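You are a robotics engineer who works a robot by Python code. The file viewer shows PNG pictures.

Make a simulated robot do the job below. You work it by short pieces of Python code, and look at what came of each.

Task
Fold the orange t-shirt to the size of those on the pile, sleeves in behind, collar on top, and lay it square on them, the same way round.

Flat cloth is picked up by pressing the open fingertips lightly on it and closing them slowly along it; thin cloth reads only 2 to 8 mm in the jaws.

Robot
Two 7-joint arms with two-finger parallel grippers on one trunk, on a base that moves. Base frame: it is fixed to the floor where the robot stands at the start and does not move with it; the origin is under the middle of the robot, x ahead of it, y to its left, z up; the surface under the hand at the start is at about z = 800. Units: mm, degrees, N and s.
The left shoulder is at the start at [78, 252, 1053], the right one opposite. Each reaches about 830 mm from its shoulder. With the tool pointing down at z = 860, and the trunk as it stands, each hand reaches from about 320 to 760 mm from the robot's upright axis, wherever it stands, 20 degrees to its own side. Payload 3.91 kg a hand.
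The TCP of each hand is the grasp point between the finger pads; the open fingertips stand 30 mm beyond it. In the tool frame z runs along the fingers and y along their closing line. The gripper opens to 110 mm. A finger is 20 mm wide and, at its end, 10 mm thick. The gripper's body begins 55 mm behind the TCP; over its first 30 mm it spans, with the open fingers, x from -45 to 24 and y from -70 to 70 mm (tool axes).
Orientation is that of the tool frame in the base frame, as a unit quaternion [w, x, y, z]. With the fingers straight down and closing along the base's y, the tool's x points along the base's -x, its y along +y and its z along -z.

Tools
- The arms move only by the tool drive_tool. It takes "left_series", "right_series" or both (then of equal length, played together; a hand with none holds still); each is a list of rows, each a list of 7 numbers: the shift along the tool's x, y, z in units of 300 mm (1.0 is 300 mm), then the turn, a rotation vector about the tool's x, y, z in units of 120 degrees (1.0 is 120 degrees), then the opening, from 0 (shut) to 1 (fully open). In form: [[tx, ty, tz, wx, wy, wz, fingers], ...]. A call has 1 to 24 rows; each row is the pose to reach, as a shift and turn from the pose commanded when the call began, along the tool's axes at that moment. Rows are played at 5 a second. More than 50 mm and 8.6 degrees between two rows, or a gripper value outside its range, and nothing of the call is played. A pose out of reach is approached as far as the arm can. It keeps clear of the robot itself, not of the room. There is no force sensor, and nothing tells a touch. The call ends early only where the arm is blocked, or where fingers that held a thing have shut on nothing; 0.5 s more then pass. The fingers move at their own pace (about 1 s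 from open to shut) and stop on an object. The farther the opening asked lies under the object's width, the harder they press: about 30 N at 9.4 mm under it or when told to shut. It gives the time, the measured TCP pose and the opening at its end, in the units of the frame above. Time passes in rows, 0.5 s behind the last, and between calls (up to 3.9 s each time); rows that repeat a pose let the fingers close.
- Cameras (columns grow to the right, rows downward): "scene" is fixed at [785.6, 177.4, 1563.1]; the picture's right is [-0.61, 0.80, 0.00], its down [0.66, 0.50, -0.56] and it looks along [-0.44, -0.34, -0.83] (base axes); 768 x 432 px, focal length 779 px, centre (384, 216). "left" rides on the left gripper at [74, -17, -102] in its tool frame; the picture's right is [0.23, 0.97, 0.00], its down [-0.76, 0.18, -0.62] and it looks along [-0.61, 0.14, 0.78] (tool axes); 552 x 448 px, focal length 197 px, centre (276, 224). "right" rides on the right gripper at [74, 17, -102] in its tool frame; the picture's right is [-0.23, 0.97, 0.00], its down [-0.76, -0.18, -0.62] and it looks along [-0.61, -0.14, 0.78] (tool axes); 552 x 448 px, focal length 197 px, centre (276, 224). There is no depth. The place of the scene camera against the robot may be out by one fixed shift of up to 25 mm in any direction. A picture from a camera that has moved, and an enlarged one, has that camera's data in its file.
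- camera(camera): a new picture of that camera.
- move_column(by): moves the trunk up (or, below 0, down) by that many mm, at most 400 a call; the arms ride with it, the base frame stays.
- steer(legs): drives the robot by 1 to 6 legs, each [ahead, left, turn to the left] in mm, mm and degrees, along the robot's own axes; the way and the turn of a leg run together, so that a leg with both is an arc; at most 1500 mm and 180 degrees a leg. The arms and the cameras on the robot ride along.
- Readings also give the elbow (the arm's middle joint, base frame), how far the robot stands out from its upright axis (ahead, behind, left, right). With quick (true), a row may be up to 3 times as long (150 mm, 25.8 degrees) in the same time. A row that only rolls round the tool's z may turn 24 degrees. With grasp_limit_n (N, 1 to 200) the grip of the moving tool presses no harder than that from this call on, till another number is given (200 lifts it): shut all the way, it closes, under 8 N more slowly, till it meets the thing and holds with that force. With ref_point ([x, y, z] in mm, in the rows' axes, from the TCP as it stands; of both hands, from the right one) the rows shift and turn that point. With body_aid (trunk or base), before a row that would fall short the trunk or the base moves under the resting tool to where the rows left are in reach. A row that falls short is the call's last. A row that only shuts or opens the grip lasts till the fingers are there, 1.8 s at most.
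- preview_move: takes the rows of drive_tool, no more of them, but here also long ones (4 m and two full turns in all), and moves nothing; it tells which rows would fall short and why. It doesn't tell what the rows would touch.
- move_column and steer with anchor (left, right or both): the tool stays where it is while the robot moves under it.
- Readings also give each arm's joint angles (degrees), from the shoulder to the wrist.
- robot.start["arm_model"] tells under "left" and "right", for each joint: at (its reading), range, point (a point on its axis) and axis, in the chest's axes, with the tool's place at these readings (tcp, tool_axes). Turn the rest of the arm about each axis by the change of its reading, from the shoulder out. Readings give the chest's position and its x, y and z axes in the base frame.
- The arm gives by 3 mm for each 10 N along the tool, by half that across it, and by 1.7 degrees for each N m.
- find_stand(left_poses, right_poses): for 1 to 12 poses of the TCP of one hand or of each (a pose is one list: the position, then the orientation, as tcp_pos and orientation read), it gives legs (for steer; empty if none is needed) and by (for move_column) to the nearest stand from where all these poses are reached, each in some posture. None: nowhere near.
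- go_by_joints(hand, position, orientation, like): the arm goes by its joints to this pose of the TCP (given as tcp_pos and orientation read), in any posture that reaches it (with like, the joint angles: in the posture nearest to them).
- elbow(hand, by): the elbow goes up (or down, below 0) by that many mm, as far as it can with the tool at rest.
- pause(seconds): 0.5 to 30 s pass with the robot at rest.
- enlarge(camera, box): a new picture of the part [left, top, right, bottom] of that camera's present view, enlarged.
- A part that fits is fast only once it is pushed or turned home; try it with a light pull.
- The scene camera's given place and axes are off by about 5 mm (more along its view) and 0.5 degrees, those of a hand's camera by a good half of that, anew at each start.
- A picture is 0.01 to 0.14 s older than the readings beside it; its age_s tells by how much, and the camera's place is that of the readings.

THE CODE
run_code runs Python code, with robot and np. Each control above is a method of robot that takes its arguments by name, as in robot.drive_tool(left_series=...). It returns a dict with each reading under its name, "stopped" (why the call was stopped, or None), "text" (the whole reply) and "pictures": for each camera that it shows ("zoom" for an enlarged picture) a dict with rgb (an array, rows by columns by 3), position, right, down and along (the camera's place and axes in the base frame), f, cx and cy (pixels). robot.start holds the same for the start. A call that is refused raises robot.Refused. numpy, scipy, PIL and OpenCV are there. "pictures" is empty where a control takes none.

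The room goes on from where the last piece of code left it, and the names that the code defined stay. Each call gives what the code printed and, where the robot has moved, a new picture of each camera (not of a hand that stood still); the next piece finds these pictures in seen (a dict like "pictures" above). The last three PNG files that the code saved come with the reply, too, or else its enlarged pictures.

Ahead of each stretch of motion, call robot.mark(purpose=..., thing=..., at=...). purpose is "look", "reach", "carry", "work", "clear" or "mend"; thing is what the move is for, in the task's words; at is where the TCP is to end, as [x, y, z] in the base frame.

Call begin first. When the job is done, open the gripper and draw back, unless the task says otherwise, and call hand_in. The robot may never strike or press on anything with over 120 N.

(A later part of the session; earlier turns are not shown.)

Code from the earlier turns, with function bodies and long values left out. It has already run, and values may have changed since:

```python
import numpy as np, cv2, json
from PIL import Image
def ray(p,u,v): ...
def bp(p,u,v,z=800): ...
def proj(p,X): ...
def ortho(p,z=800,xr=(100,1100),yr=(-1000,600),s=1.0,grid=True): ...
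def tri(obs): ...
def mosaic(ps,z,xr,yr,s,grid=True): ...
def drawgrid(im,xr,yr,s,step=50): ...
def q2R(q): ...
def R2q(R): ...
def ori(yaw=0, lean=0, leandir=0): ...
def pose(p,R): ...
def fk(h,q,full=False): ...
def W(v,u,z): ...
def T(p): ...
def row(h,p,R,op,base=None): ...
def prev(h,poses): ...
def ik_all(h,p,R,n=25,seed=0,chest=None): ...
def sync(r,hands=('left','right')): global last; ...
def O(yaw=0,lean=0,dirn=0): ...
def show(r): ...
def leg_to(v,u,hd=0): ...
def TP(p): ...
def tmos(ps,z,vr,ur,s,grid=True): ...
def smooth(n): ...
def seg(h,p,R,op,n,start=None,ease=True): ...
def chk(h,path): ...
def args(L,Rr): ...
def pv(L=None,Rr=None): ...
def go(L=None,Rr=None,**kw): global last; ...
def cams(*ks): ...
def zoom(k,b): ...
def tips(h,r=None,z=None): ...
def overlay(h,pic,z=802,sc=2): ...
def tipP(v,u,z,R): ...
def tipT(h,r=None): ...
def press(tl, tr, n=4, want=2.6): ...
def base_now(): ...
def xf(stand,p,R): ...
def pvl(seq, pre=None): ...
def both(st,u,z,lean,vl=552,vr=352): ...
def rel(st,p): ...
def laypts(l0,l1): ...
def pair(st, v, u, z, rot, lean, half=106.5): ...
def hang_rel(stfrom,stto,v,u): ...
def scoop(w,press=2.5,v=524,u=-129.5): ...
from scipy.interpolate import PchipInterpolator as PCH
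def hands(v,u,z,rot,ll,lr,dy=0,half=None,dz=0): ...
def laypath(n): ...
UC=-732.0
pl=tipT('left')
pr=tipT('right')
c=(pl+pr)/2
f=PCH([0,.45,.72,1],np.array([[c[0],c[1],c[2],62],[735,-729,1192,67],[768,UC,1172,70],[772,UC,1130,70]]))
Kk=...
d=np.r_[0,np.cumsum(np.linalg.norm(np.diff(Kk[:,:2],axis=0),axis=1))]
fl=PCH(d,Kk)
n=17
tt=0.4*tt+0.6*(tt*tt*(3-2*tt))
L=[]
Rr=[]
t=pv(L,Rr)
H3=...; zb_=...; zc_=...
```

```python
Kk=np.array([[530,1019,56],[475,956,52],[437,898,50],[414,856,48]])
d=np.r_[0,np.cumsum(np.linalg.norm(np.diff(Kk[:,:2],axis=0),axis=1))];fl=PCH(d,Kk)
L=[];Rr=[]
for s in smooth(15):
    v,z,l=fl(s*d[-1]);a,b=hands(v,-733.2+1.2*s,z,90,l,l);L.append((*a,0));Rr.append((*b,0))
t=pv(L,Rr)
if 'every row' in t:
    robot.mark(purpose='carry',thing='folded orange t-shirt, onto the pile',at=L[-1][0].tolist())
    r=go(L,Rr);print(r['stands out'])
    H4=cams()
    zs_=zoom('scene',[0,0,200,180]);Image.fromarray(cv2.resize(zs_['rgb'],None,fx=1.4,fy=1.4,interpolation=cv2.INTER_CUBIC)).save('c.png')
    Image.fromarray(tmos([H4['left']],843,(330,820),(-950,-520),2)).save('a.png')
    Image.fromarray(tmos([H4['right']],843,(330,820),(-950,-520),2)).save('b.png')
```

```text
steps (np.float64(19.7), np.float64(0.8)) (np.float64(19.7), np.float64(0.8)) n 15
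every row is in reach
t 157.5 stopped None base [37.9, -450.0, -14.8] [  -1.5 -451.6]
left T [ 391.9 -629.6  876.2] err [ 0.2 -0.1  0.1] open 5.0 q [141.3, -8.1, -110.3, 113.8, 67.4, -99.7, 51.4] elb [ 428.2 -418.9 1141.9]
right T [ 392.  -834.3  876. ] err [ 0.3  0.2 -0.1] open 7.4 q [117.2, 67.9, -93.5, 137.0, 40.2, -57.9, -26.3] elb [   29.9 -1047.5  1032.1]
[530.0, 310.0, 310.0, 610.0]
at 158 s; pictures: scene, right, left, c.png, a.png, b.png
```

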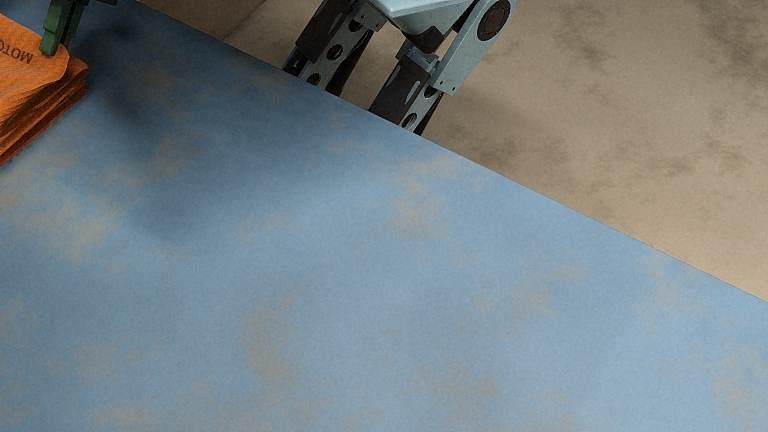

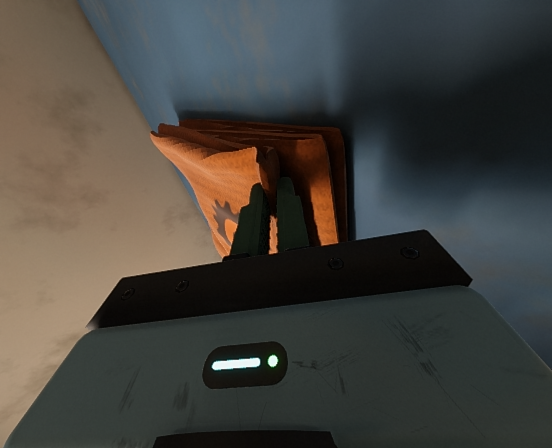

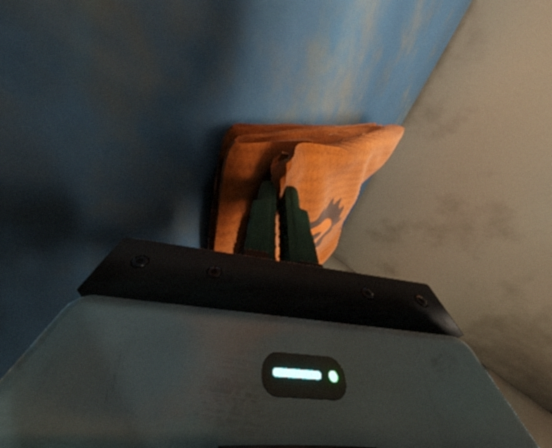

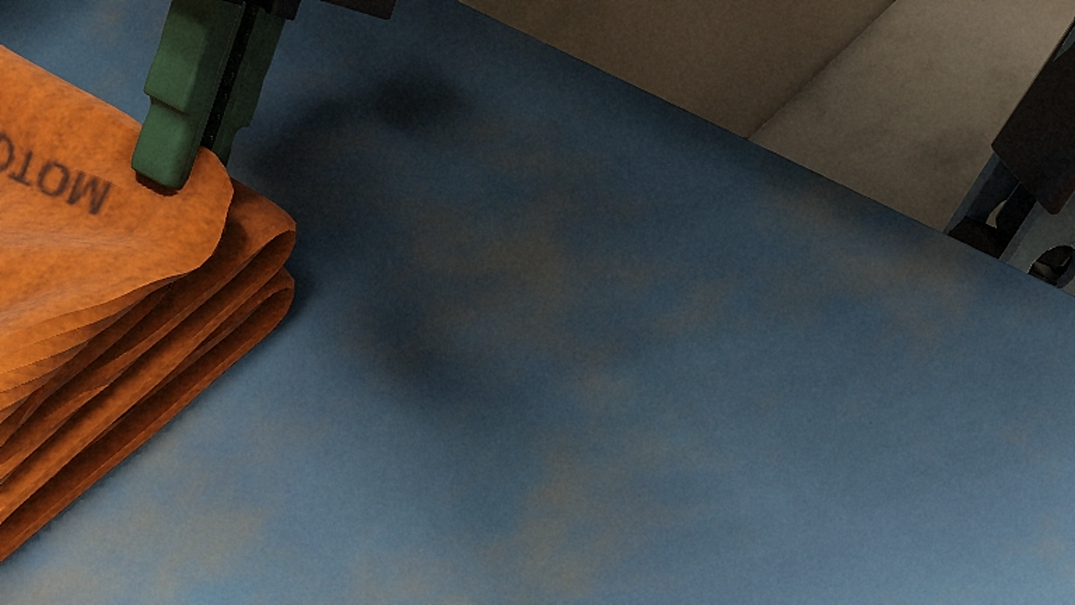

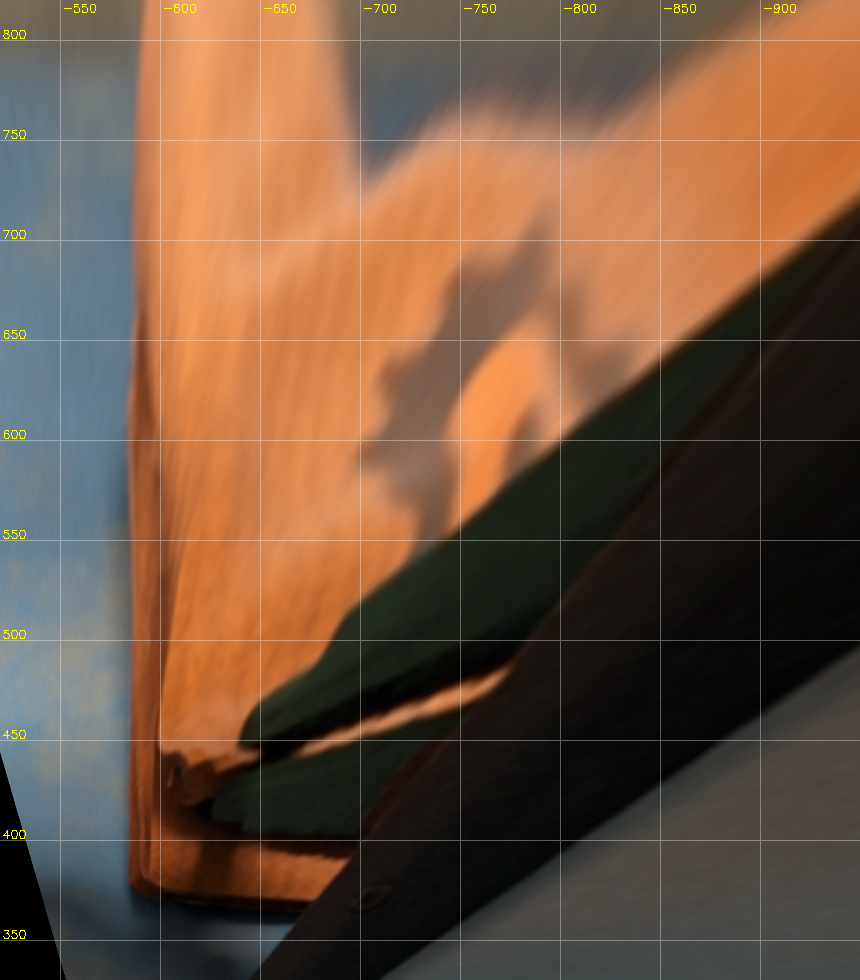

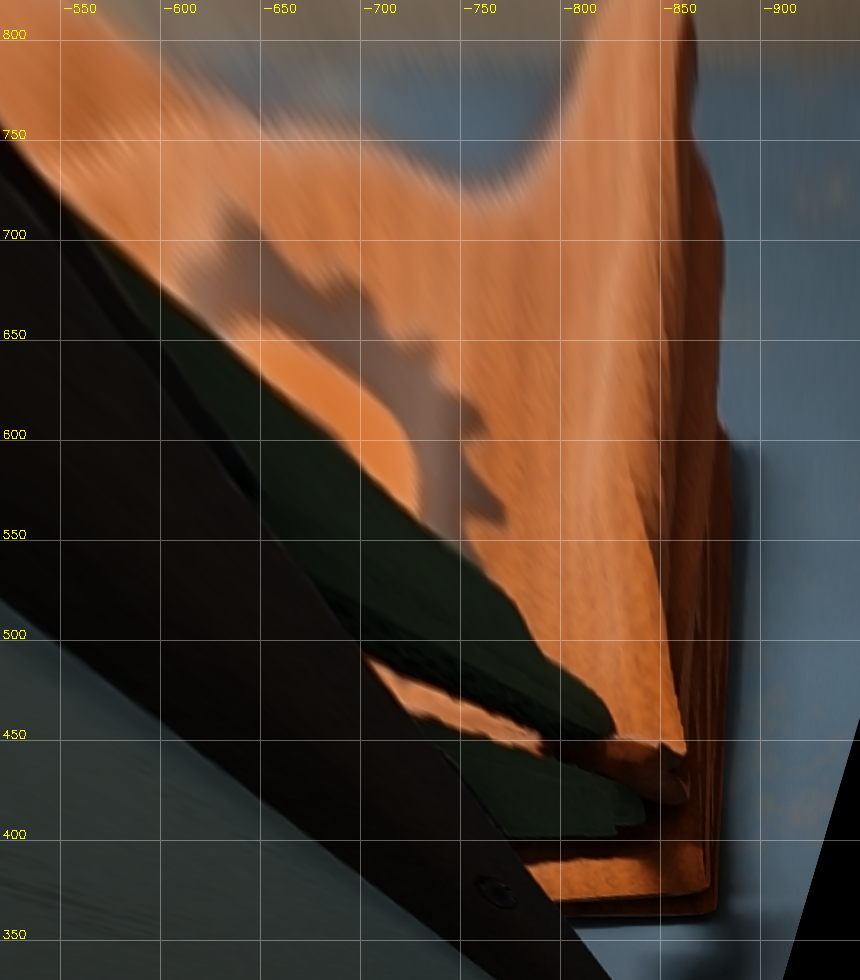

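```python
a=zoom('right',[130,95,290,225]);b=zoom('left',[260,100,420,230])
for nm,z in zip('ab',(a,b)): Image.fromarray(cv2.resize(z['rgb'],None,fx=1.8,fy=1.8,interpolation=cv2.INTER_CUBIC)).save(nm+'.png')
def at_v(p,u,v,vv):
    o=T(p['position']);d=T(ray(p,u,v));return o+d*(vv-o[0])/d[0]
for vv in (690,715,740):
    print(vv,'R top corner',at_v(H4['right'],150,133,vv),'R lower',at_v(H4['right'],160,125,vv),'pile R',at_v(H4['right'],180,120,vv),'L corner',at_v(H4['left'],404,127,vv))
```

```text
690 R top corner [ 690.  -874.4  865.8] R lower [ 690.  -879.9  846.3] pile R [ 690.  -877.3  813.5] L corner [ 690.  -582.8  867.3]
715 R top corner [ 715.  -872.2  861.5] R lower [ 715.  -878.1  840.8] pile R [ 715.  -875.3  805.8] L corner [ 715.  -584.5  863.1]
740 R top corner [ 740.  -870.   857.2] R lower [ 740.  -876.3  835.2] pile R [ 740.  -873.3  798.1] L corner [ 740.  -586.2  858.9]
at 162 s; pictures: a.png, b.png
```

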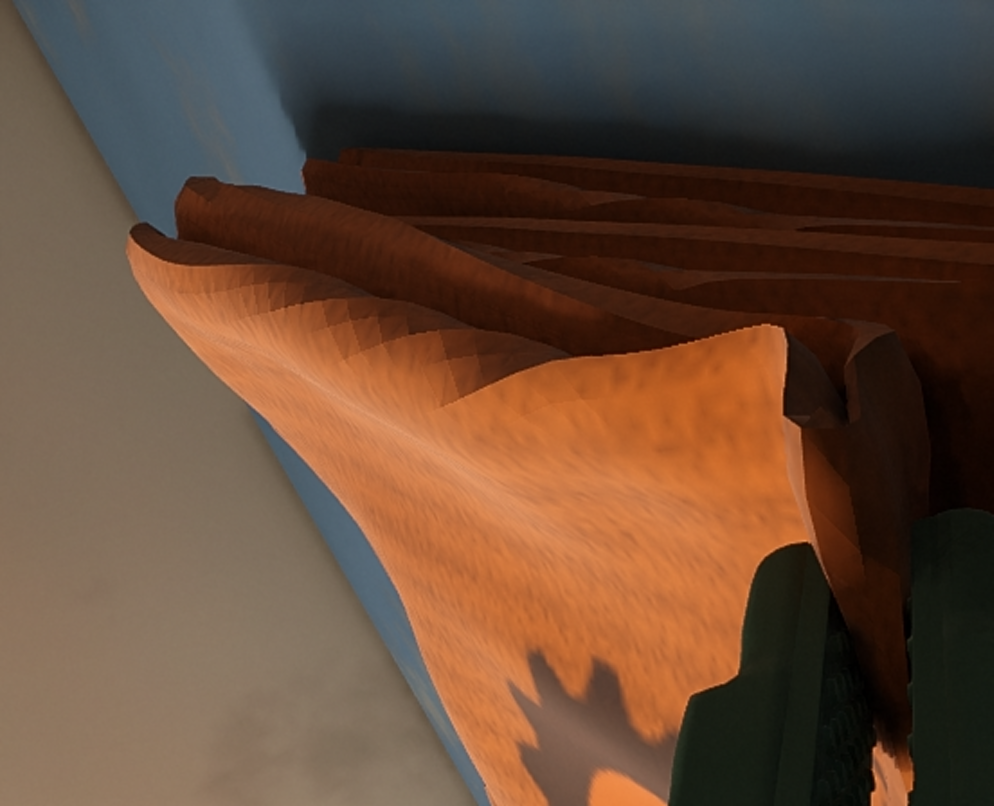

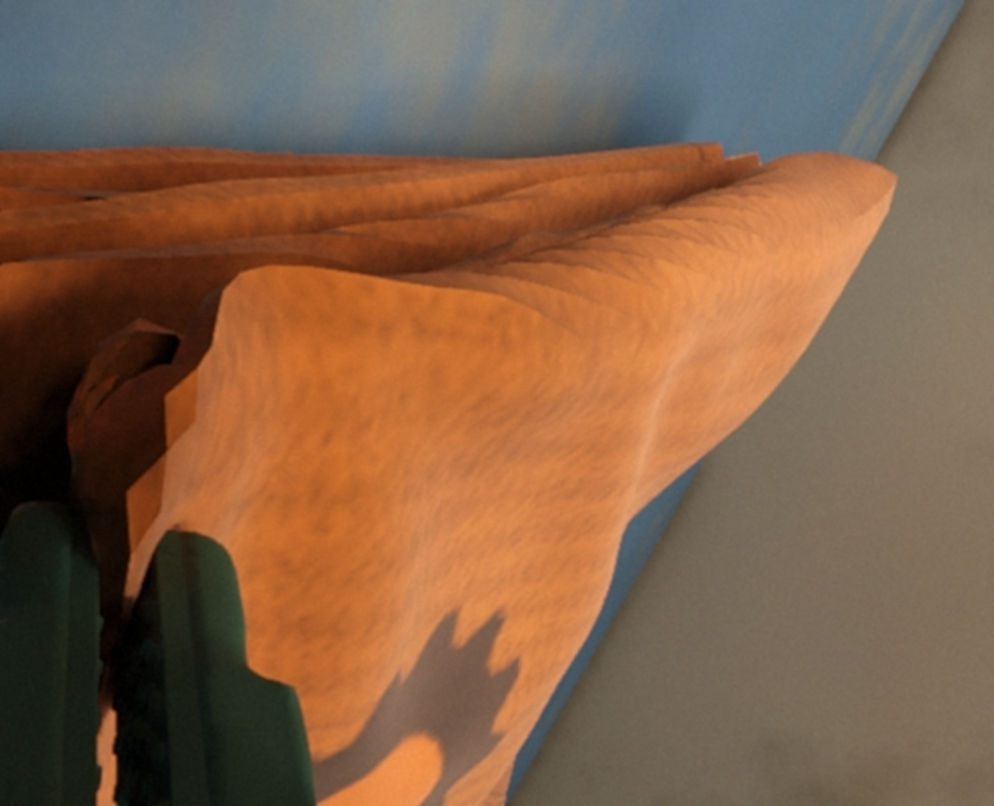

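```python
def way(pts,ns,start):
    L=[];Rr=[];p0=np.array(start,float)
    for p1,n in zip(pts,ns):
        p1=np.array(p1,float)
        for s in np.arange(1,n+1)/n:
            v,u,z,l,o=p0+(p1-p0)*s;a,b=hands(v,u,z,90,l,l);L.append((*a,o));Rr.append((*b,o))
        p0=p1
    return L,Rr
L1,R1=way([[404,-733,853,46,0]],[3],[414,-732,856,48,0])
t=pv(L1,R1)
if 'every row' in t:
    robot.mark(purpose='carry',thing='folded orange t-shirt, onto the pile',at=L1[-1][0].tolist())
    r=go(L1,R1)
    L,Rr=way([[404,-733,854,46,28],[404,-733,854,46,28],[362,-733,866,34,32],[362,-733,910,24,50],[450,-733,1000,8,70]],[2,2,6,4,8],[404,-733,853,46,12])
    t=pv(L,Rr)
    if 'every row' in t:
        robot.mark(purpose='clear',thing='folded orange t-shirt',at=L[-1][0].tolist())
        r=go(L,Rr);print(r['stands out'])
        H5=cams()
        zs_=zoom('scene',[0,0,200,180]);Image.fromarray(cv2.resize(zs_['rgb'],None,fx=1.4,fy=1.4,interpolation=cv2.INTER_CUBIC)).save('c.png')
        Image.fromarray(tmos([H5['left']],845,(330,820),(-950,-520),2)).save('a.png')
        Image.fromarray(tmos([H5['right']],845,(330,820),(-950,-520),2)).save('b.png')
```

```text
steps (np.float64(3.2), np.float64(0.7)) (np.float64(3.2), np.float64(0.7)) n 3
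every row is in reach
t 167.4 stopped None base [37.9, -450.0, -14.8] [  -1.5 -451.6]
left T [ 382.9 -630.4  874.7] err [0.5 0.  0.9] open 5.2 q [140.7, -8.2, -109.1, 114.0, 68.5, -99.7, 51.8] elb [ 428.9 -420.  1138. ]
right T [ 383.  -835.8  874.4] err [ 0.6 -0.2  0.6] open 7.6 q [117.6, 68.9, -93.5, 137.8, 42.8, -58.8, -27.8] elb [   24.7 -1048.2  1034. ]
steps (np.float64(16.7), np.float64(2.5)) (np.float64(16.7), np.float64(2.5)) n 22
every row is in reach
t 173.0 stopped None base [37.9, -449.9, -14.8] [  -1.5 -451.5]
left T [ 445.9 -630.1 1030. ] err [0.1 0.4 0.3] open 70.2 q [141.7, 8.7, -83.0, 89.8, 100.7, -101.2, 12.1] elb [ 462.9 -330.8 1157.9]
right T [ 446.  -835.6 1029.9] err [ 0.1 -0.1  0.2] open 70.2 q [141.2, 40.8, -86.3, 94.5, 100.8, -97.7, -54.8] elb [ 163.6 -987.1 1135.1]
[600.0, 310.0, 330.0, 520.0]
at 173 s; pictures: scene, right, left, c.png, a.png, b.png
```

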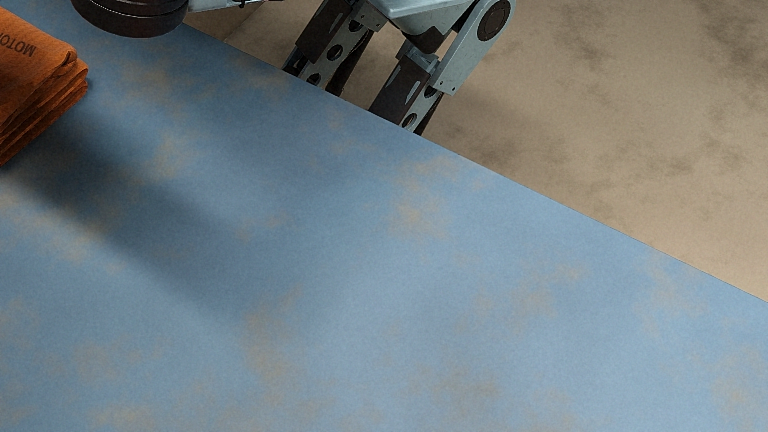

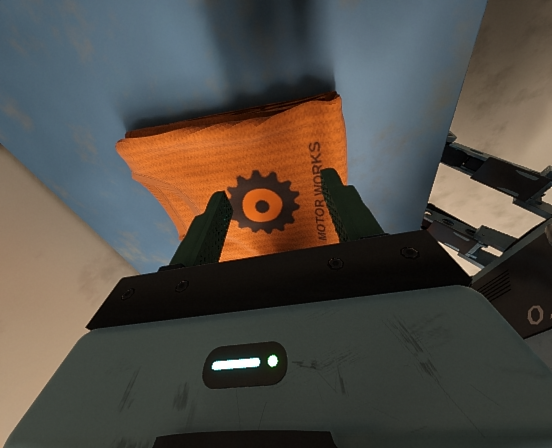

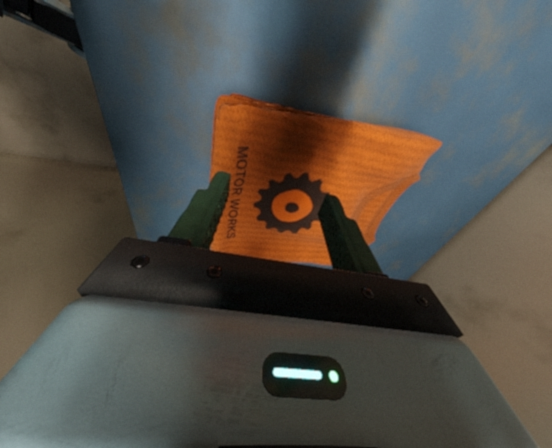

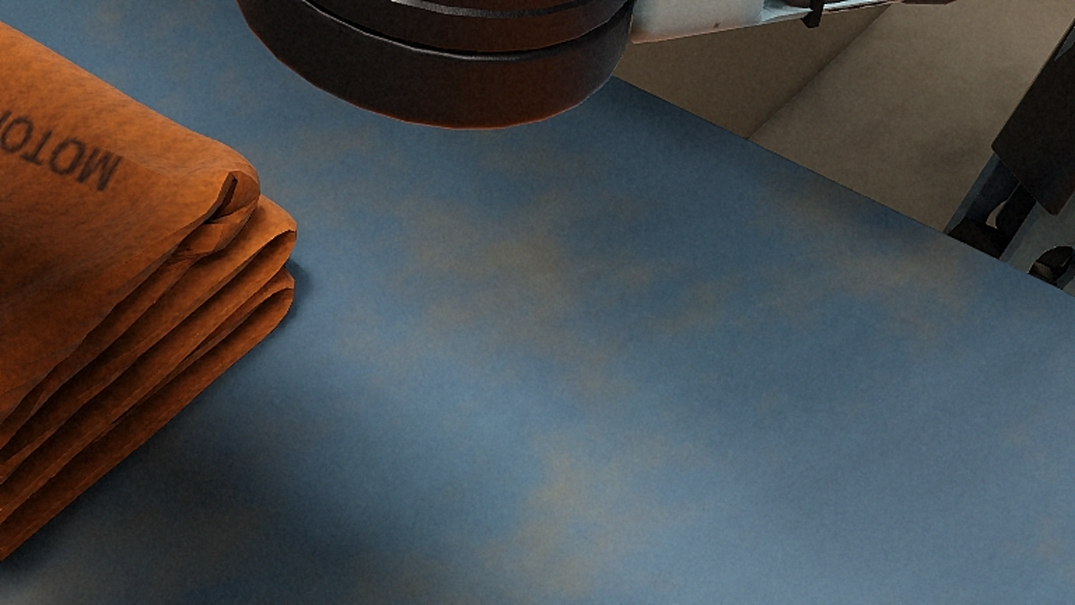

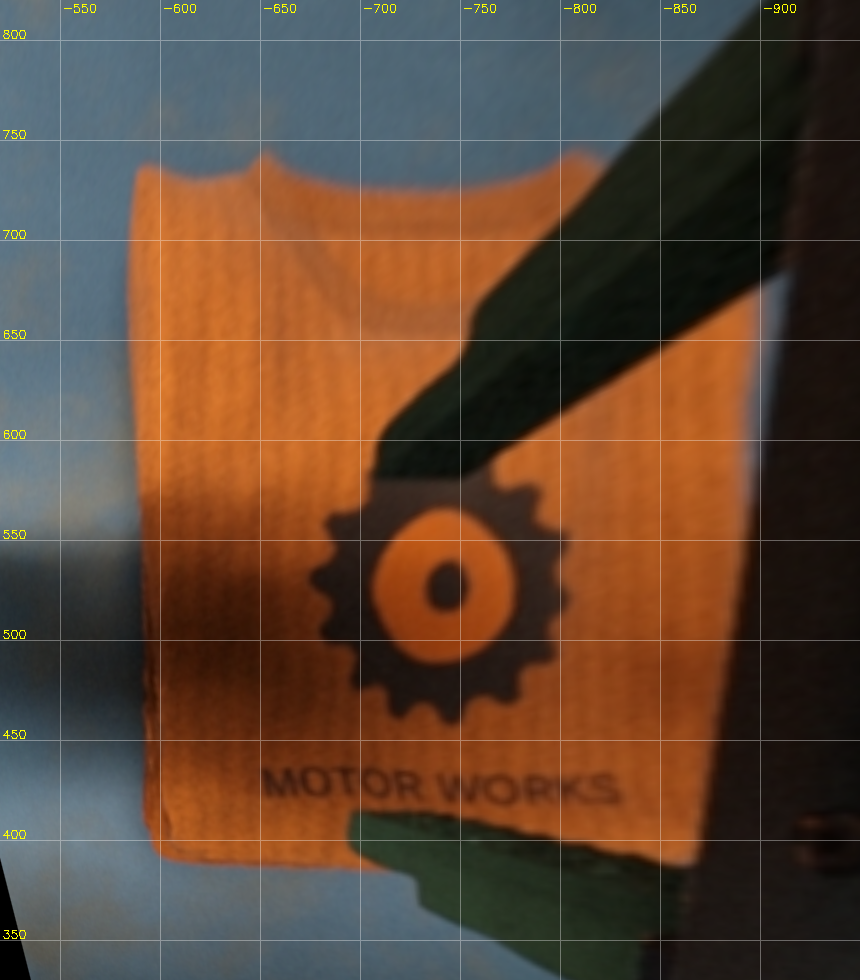

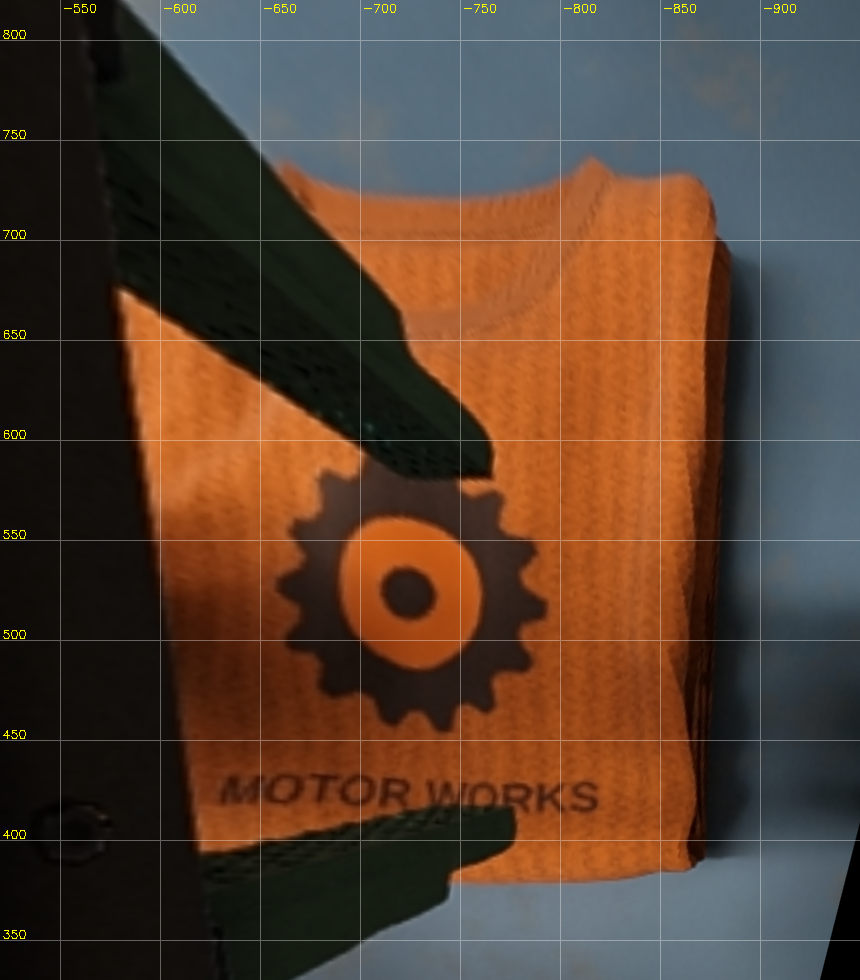

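```python
ZA=zoom('left',[190,80,460,280]);ZB=zoom('right',[100,80,370,280])
def inv(p,v,u,z=845):
    uv,_=proj(p,W(v,u,z));return uv
def tri2(l,r_):
    X,e=tri([(H5['left'],*inv(H5['left'],*l)),(H5['right'],*inv(H5['right'],*r_))]);return T(X),e
for nm,l,r_ in [('gear',(527,-743),(523,-724)),('collar L',(744,-652),(739,-662)),('collar R',(745,-809),(742,-816)),('S',(424,-830),(421,-818)),('M',(422,-652),(419,-631)),('gear L',(531,-675),(527,-659)),('gear R',(519,-805),(516,-793))]:
    print(nm,*tri2(l,r_))
Image.fromarray(cv2.resize(ZA['rgb'],None,fx=1.9,fy=1.9,interpolation=cv2.INTER_CUBIC)).save('a.png')
Image.fromarray(cv2.resize(ZB['rgb'],None,fx=1.9,fy=1.9,interpolation=cv2.INTER_CUBIC)).save('b.png')
zs2=zoom('scene',[0,0,130,175]);Image.fromarray(cv2.resize(zs2['rgb'],None,fx=1.6,fy=1.6,interpolation=cv2.INTER_CUBIC)).save('c.png')
```

```text
gear [ 519.4 -733.1  859.5] [1.8, 1.8]
collar L [ 750.3 -654.2  837.3] [1.6, 1.6]
collar R [ 750.5 -813.7  838.9] [1.0, 1.0]
S [ 422.2 -821.   854.3] [1.5, 1.5]
M [ 420.1 -646.6  861. ] [1.4, 1.4]
gear L [ 523.9 -669.5  857.6] [1.8, 1.8]
gear R [ 514.1 -796.5  854.2] [1.4, 1.4]
at 173 s; pictures: a.png, b.png, c.png
```

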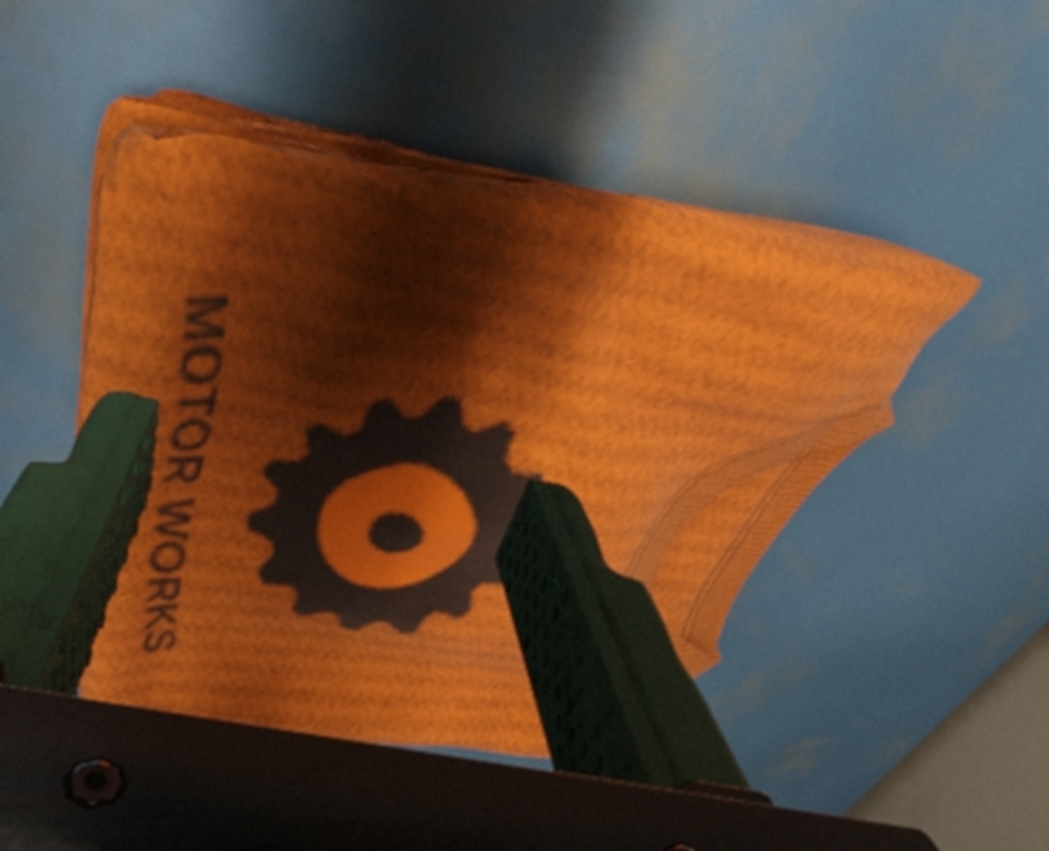

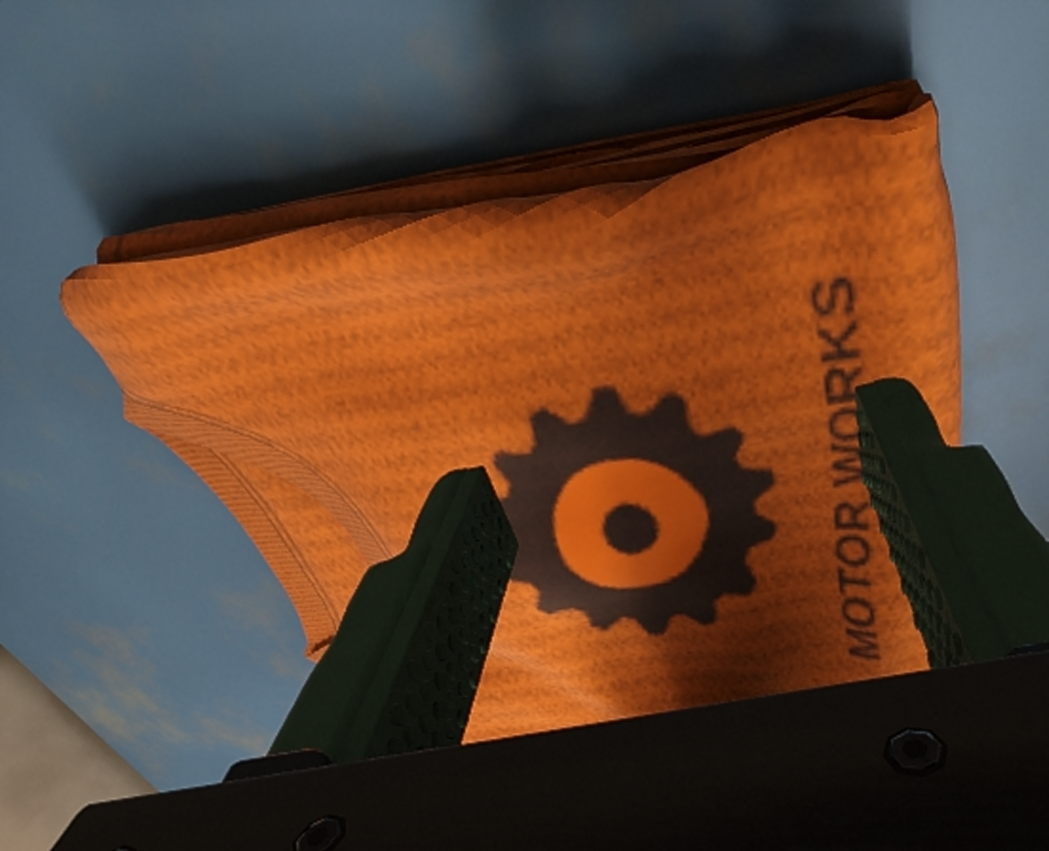

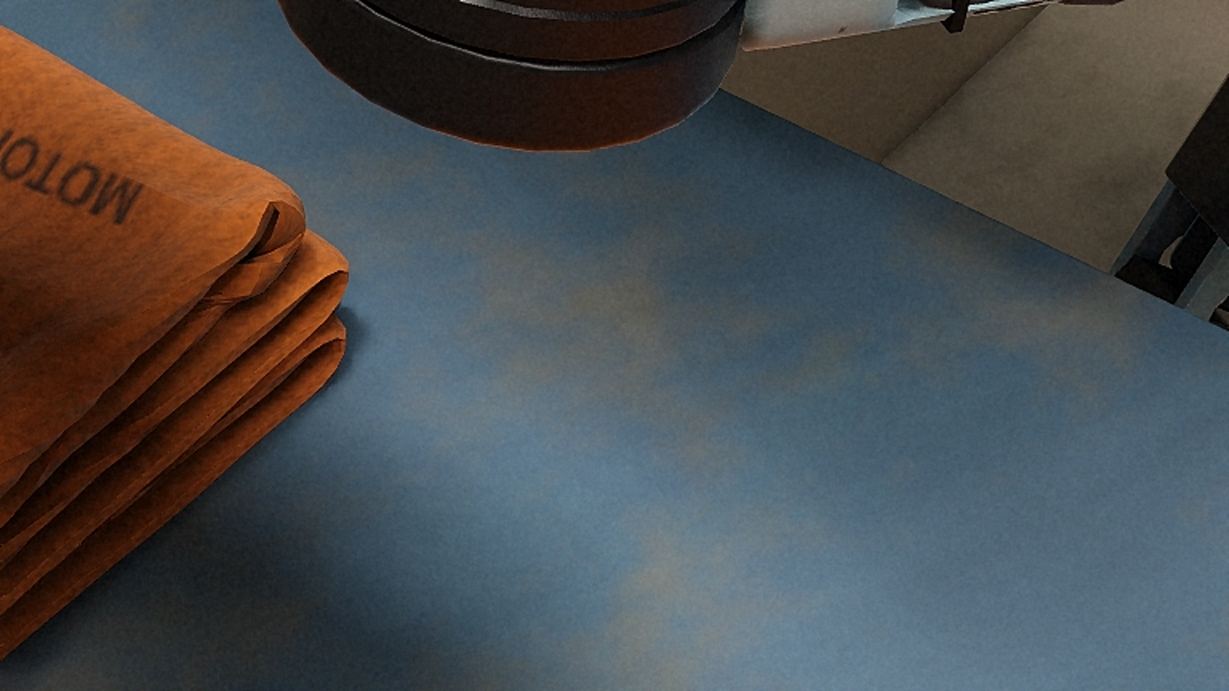

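```python
L=[];Rr=[]
for s in smooth(7):
    a,b=hands(450-70*s,-733+25*s,1000+55*s,90,8+4*s,8+4*s);o=70+40*s;L.append((*a,o));Rr.append((*b,o))
t=pv(L,Rr)
if 'every row' in t:
    robot.mark(purpose='clear',thing='folded orange t-shirt',at=L[-1][0].tolist())
    r=go(L,Rr);print(r['stands out'])
    H6=cams()
    Image.fromarray(tmos([H6['left']],852,(330,820),(-950,-520),1.6)).save('a.png')
    Image.fromarray(tmos([H6['right']],852,(330,820),(-950,-520),1.6)).save('b.png')
```

```text
steps (np.float64(20.0), np.float64(0.9)) (np.float64(20.0), np.float64(0.9)) n 7
every row is in reach
t 174.9 stopped None base [37.9, -450.0, -14.8] [  -1.5 -451.6]
left T [ 374.1 -605.7 1084.5] err [ 0.4 -0.3  0.2] open 107.9 q [148.9, 8.0, -77.1, 99.3, 107.3, -106.2, 24.2] elb [ 446.2 -327.1 1199.3]
right T [ 374.1 -811.1 1085.2] err [ 0.4 -0.5  0.9] open 108.2 q [148.7, 47.2, -81.8, 108.5, 107.5, -100.9, -45.0] elb [  121.  -1002.5  1158.1]
[540.0, 310.0, 330.0, 550.0]
at 175 s; pictures: scene, right, left, a.png, b.png
```

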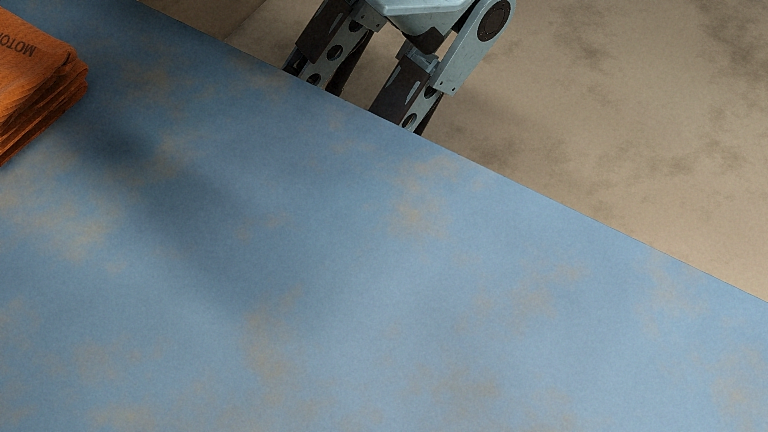

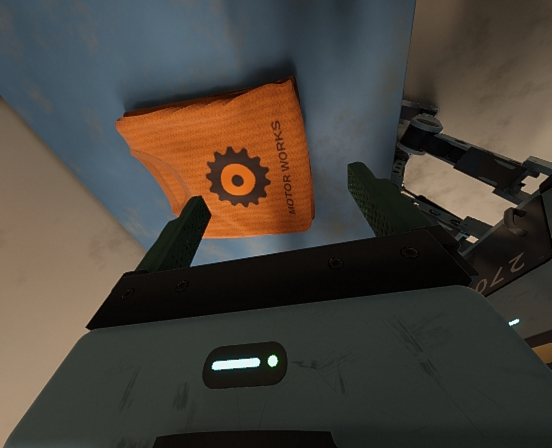

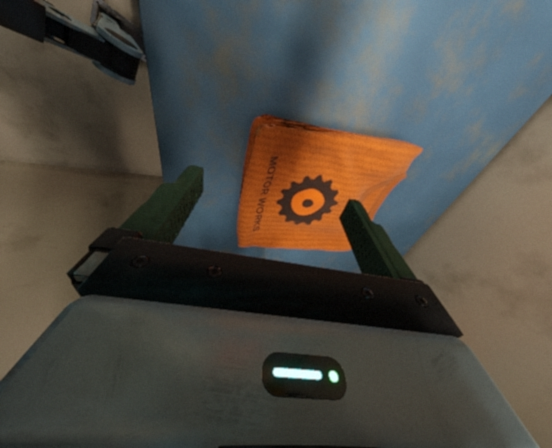

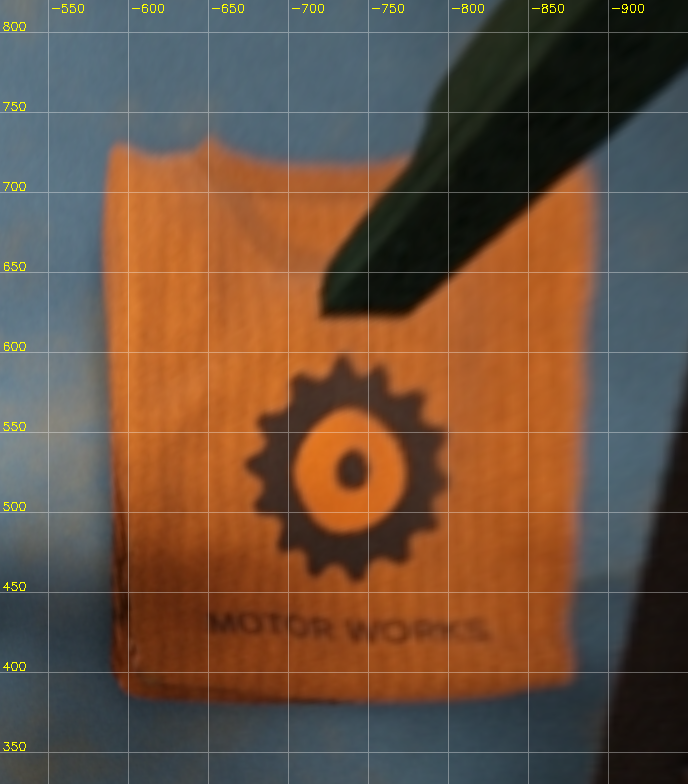

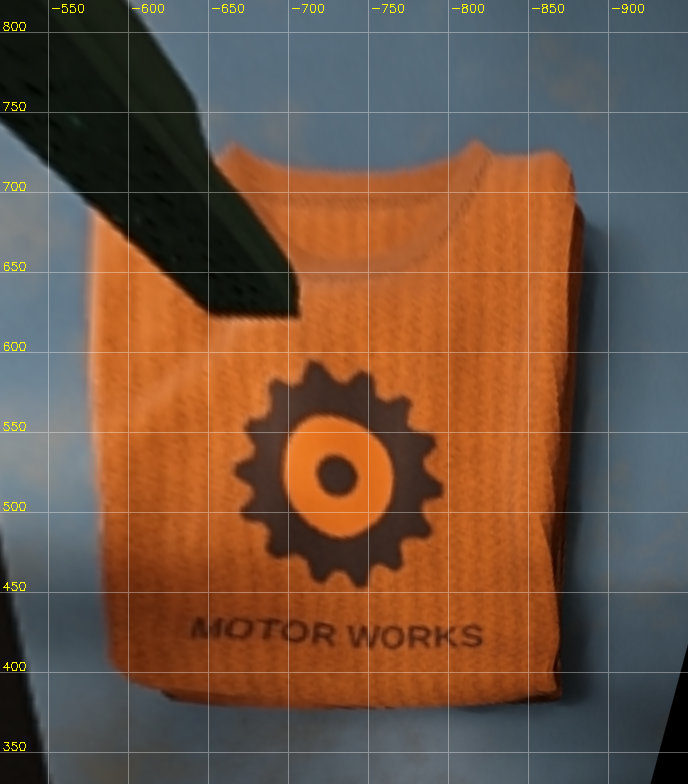

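Request:
hand_in()

```text
Handed in.
```

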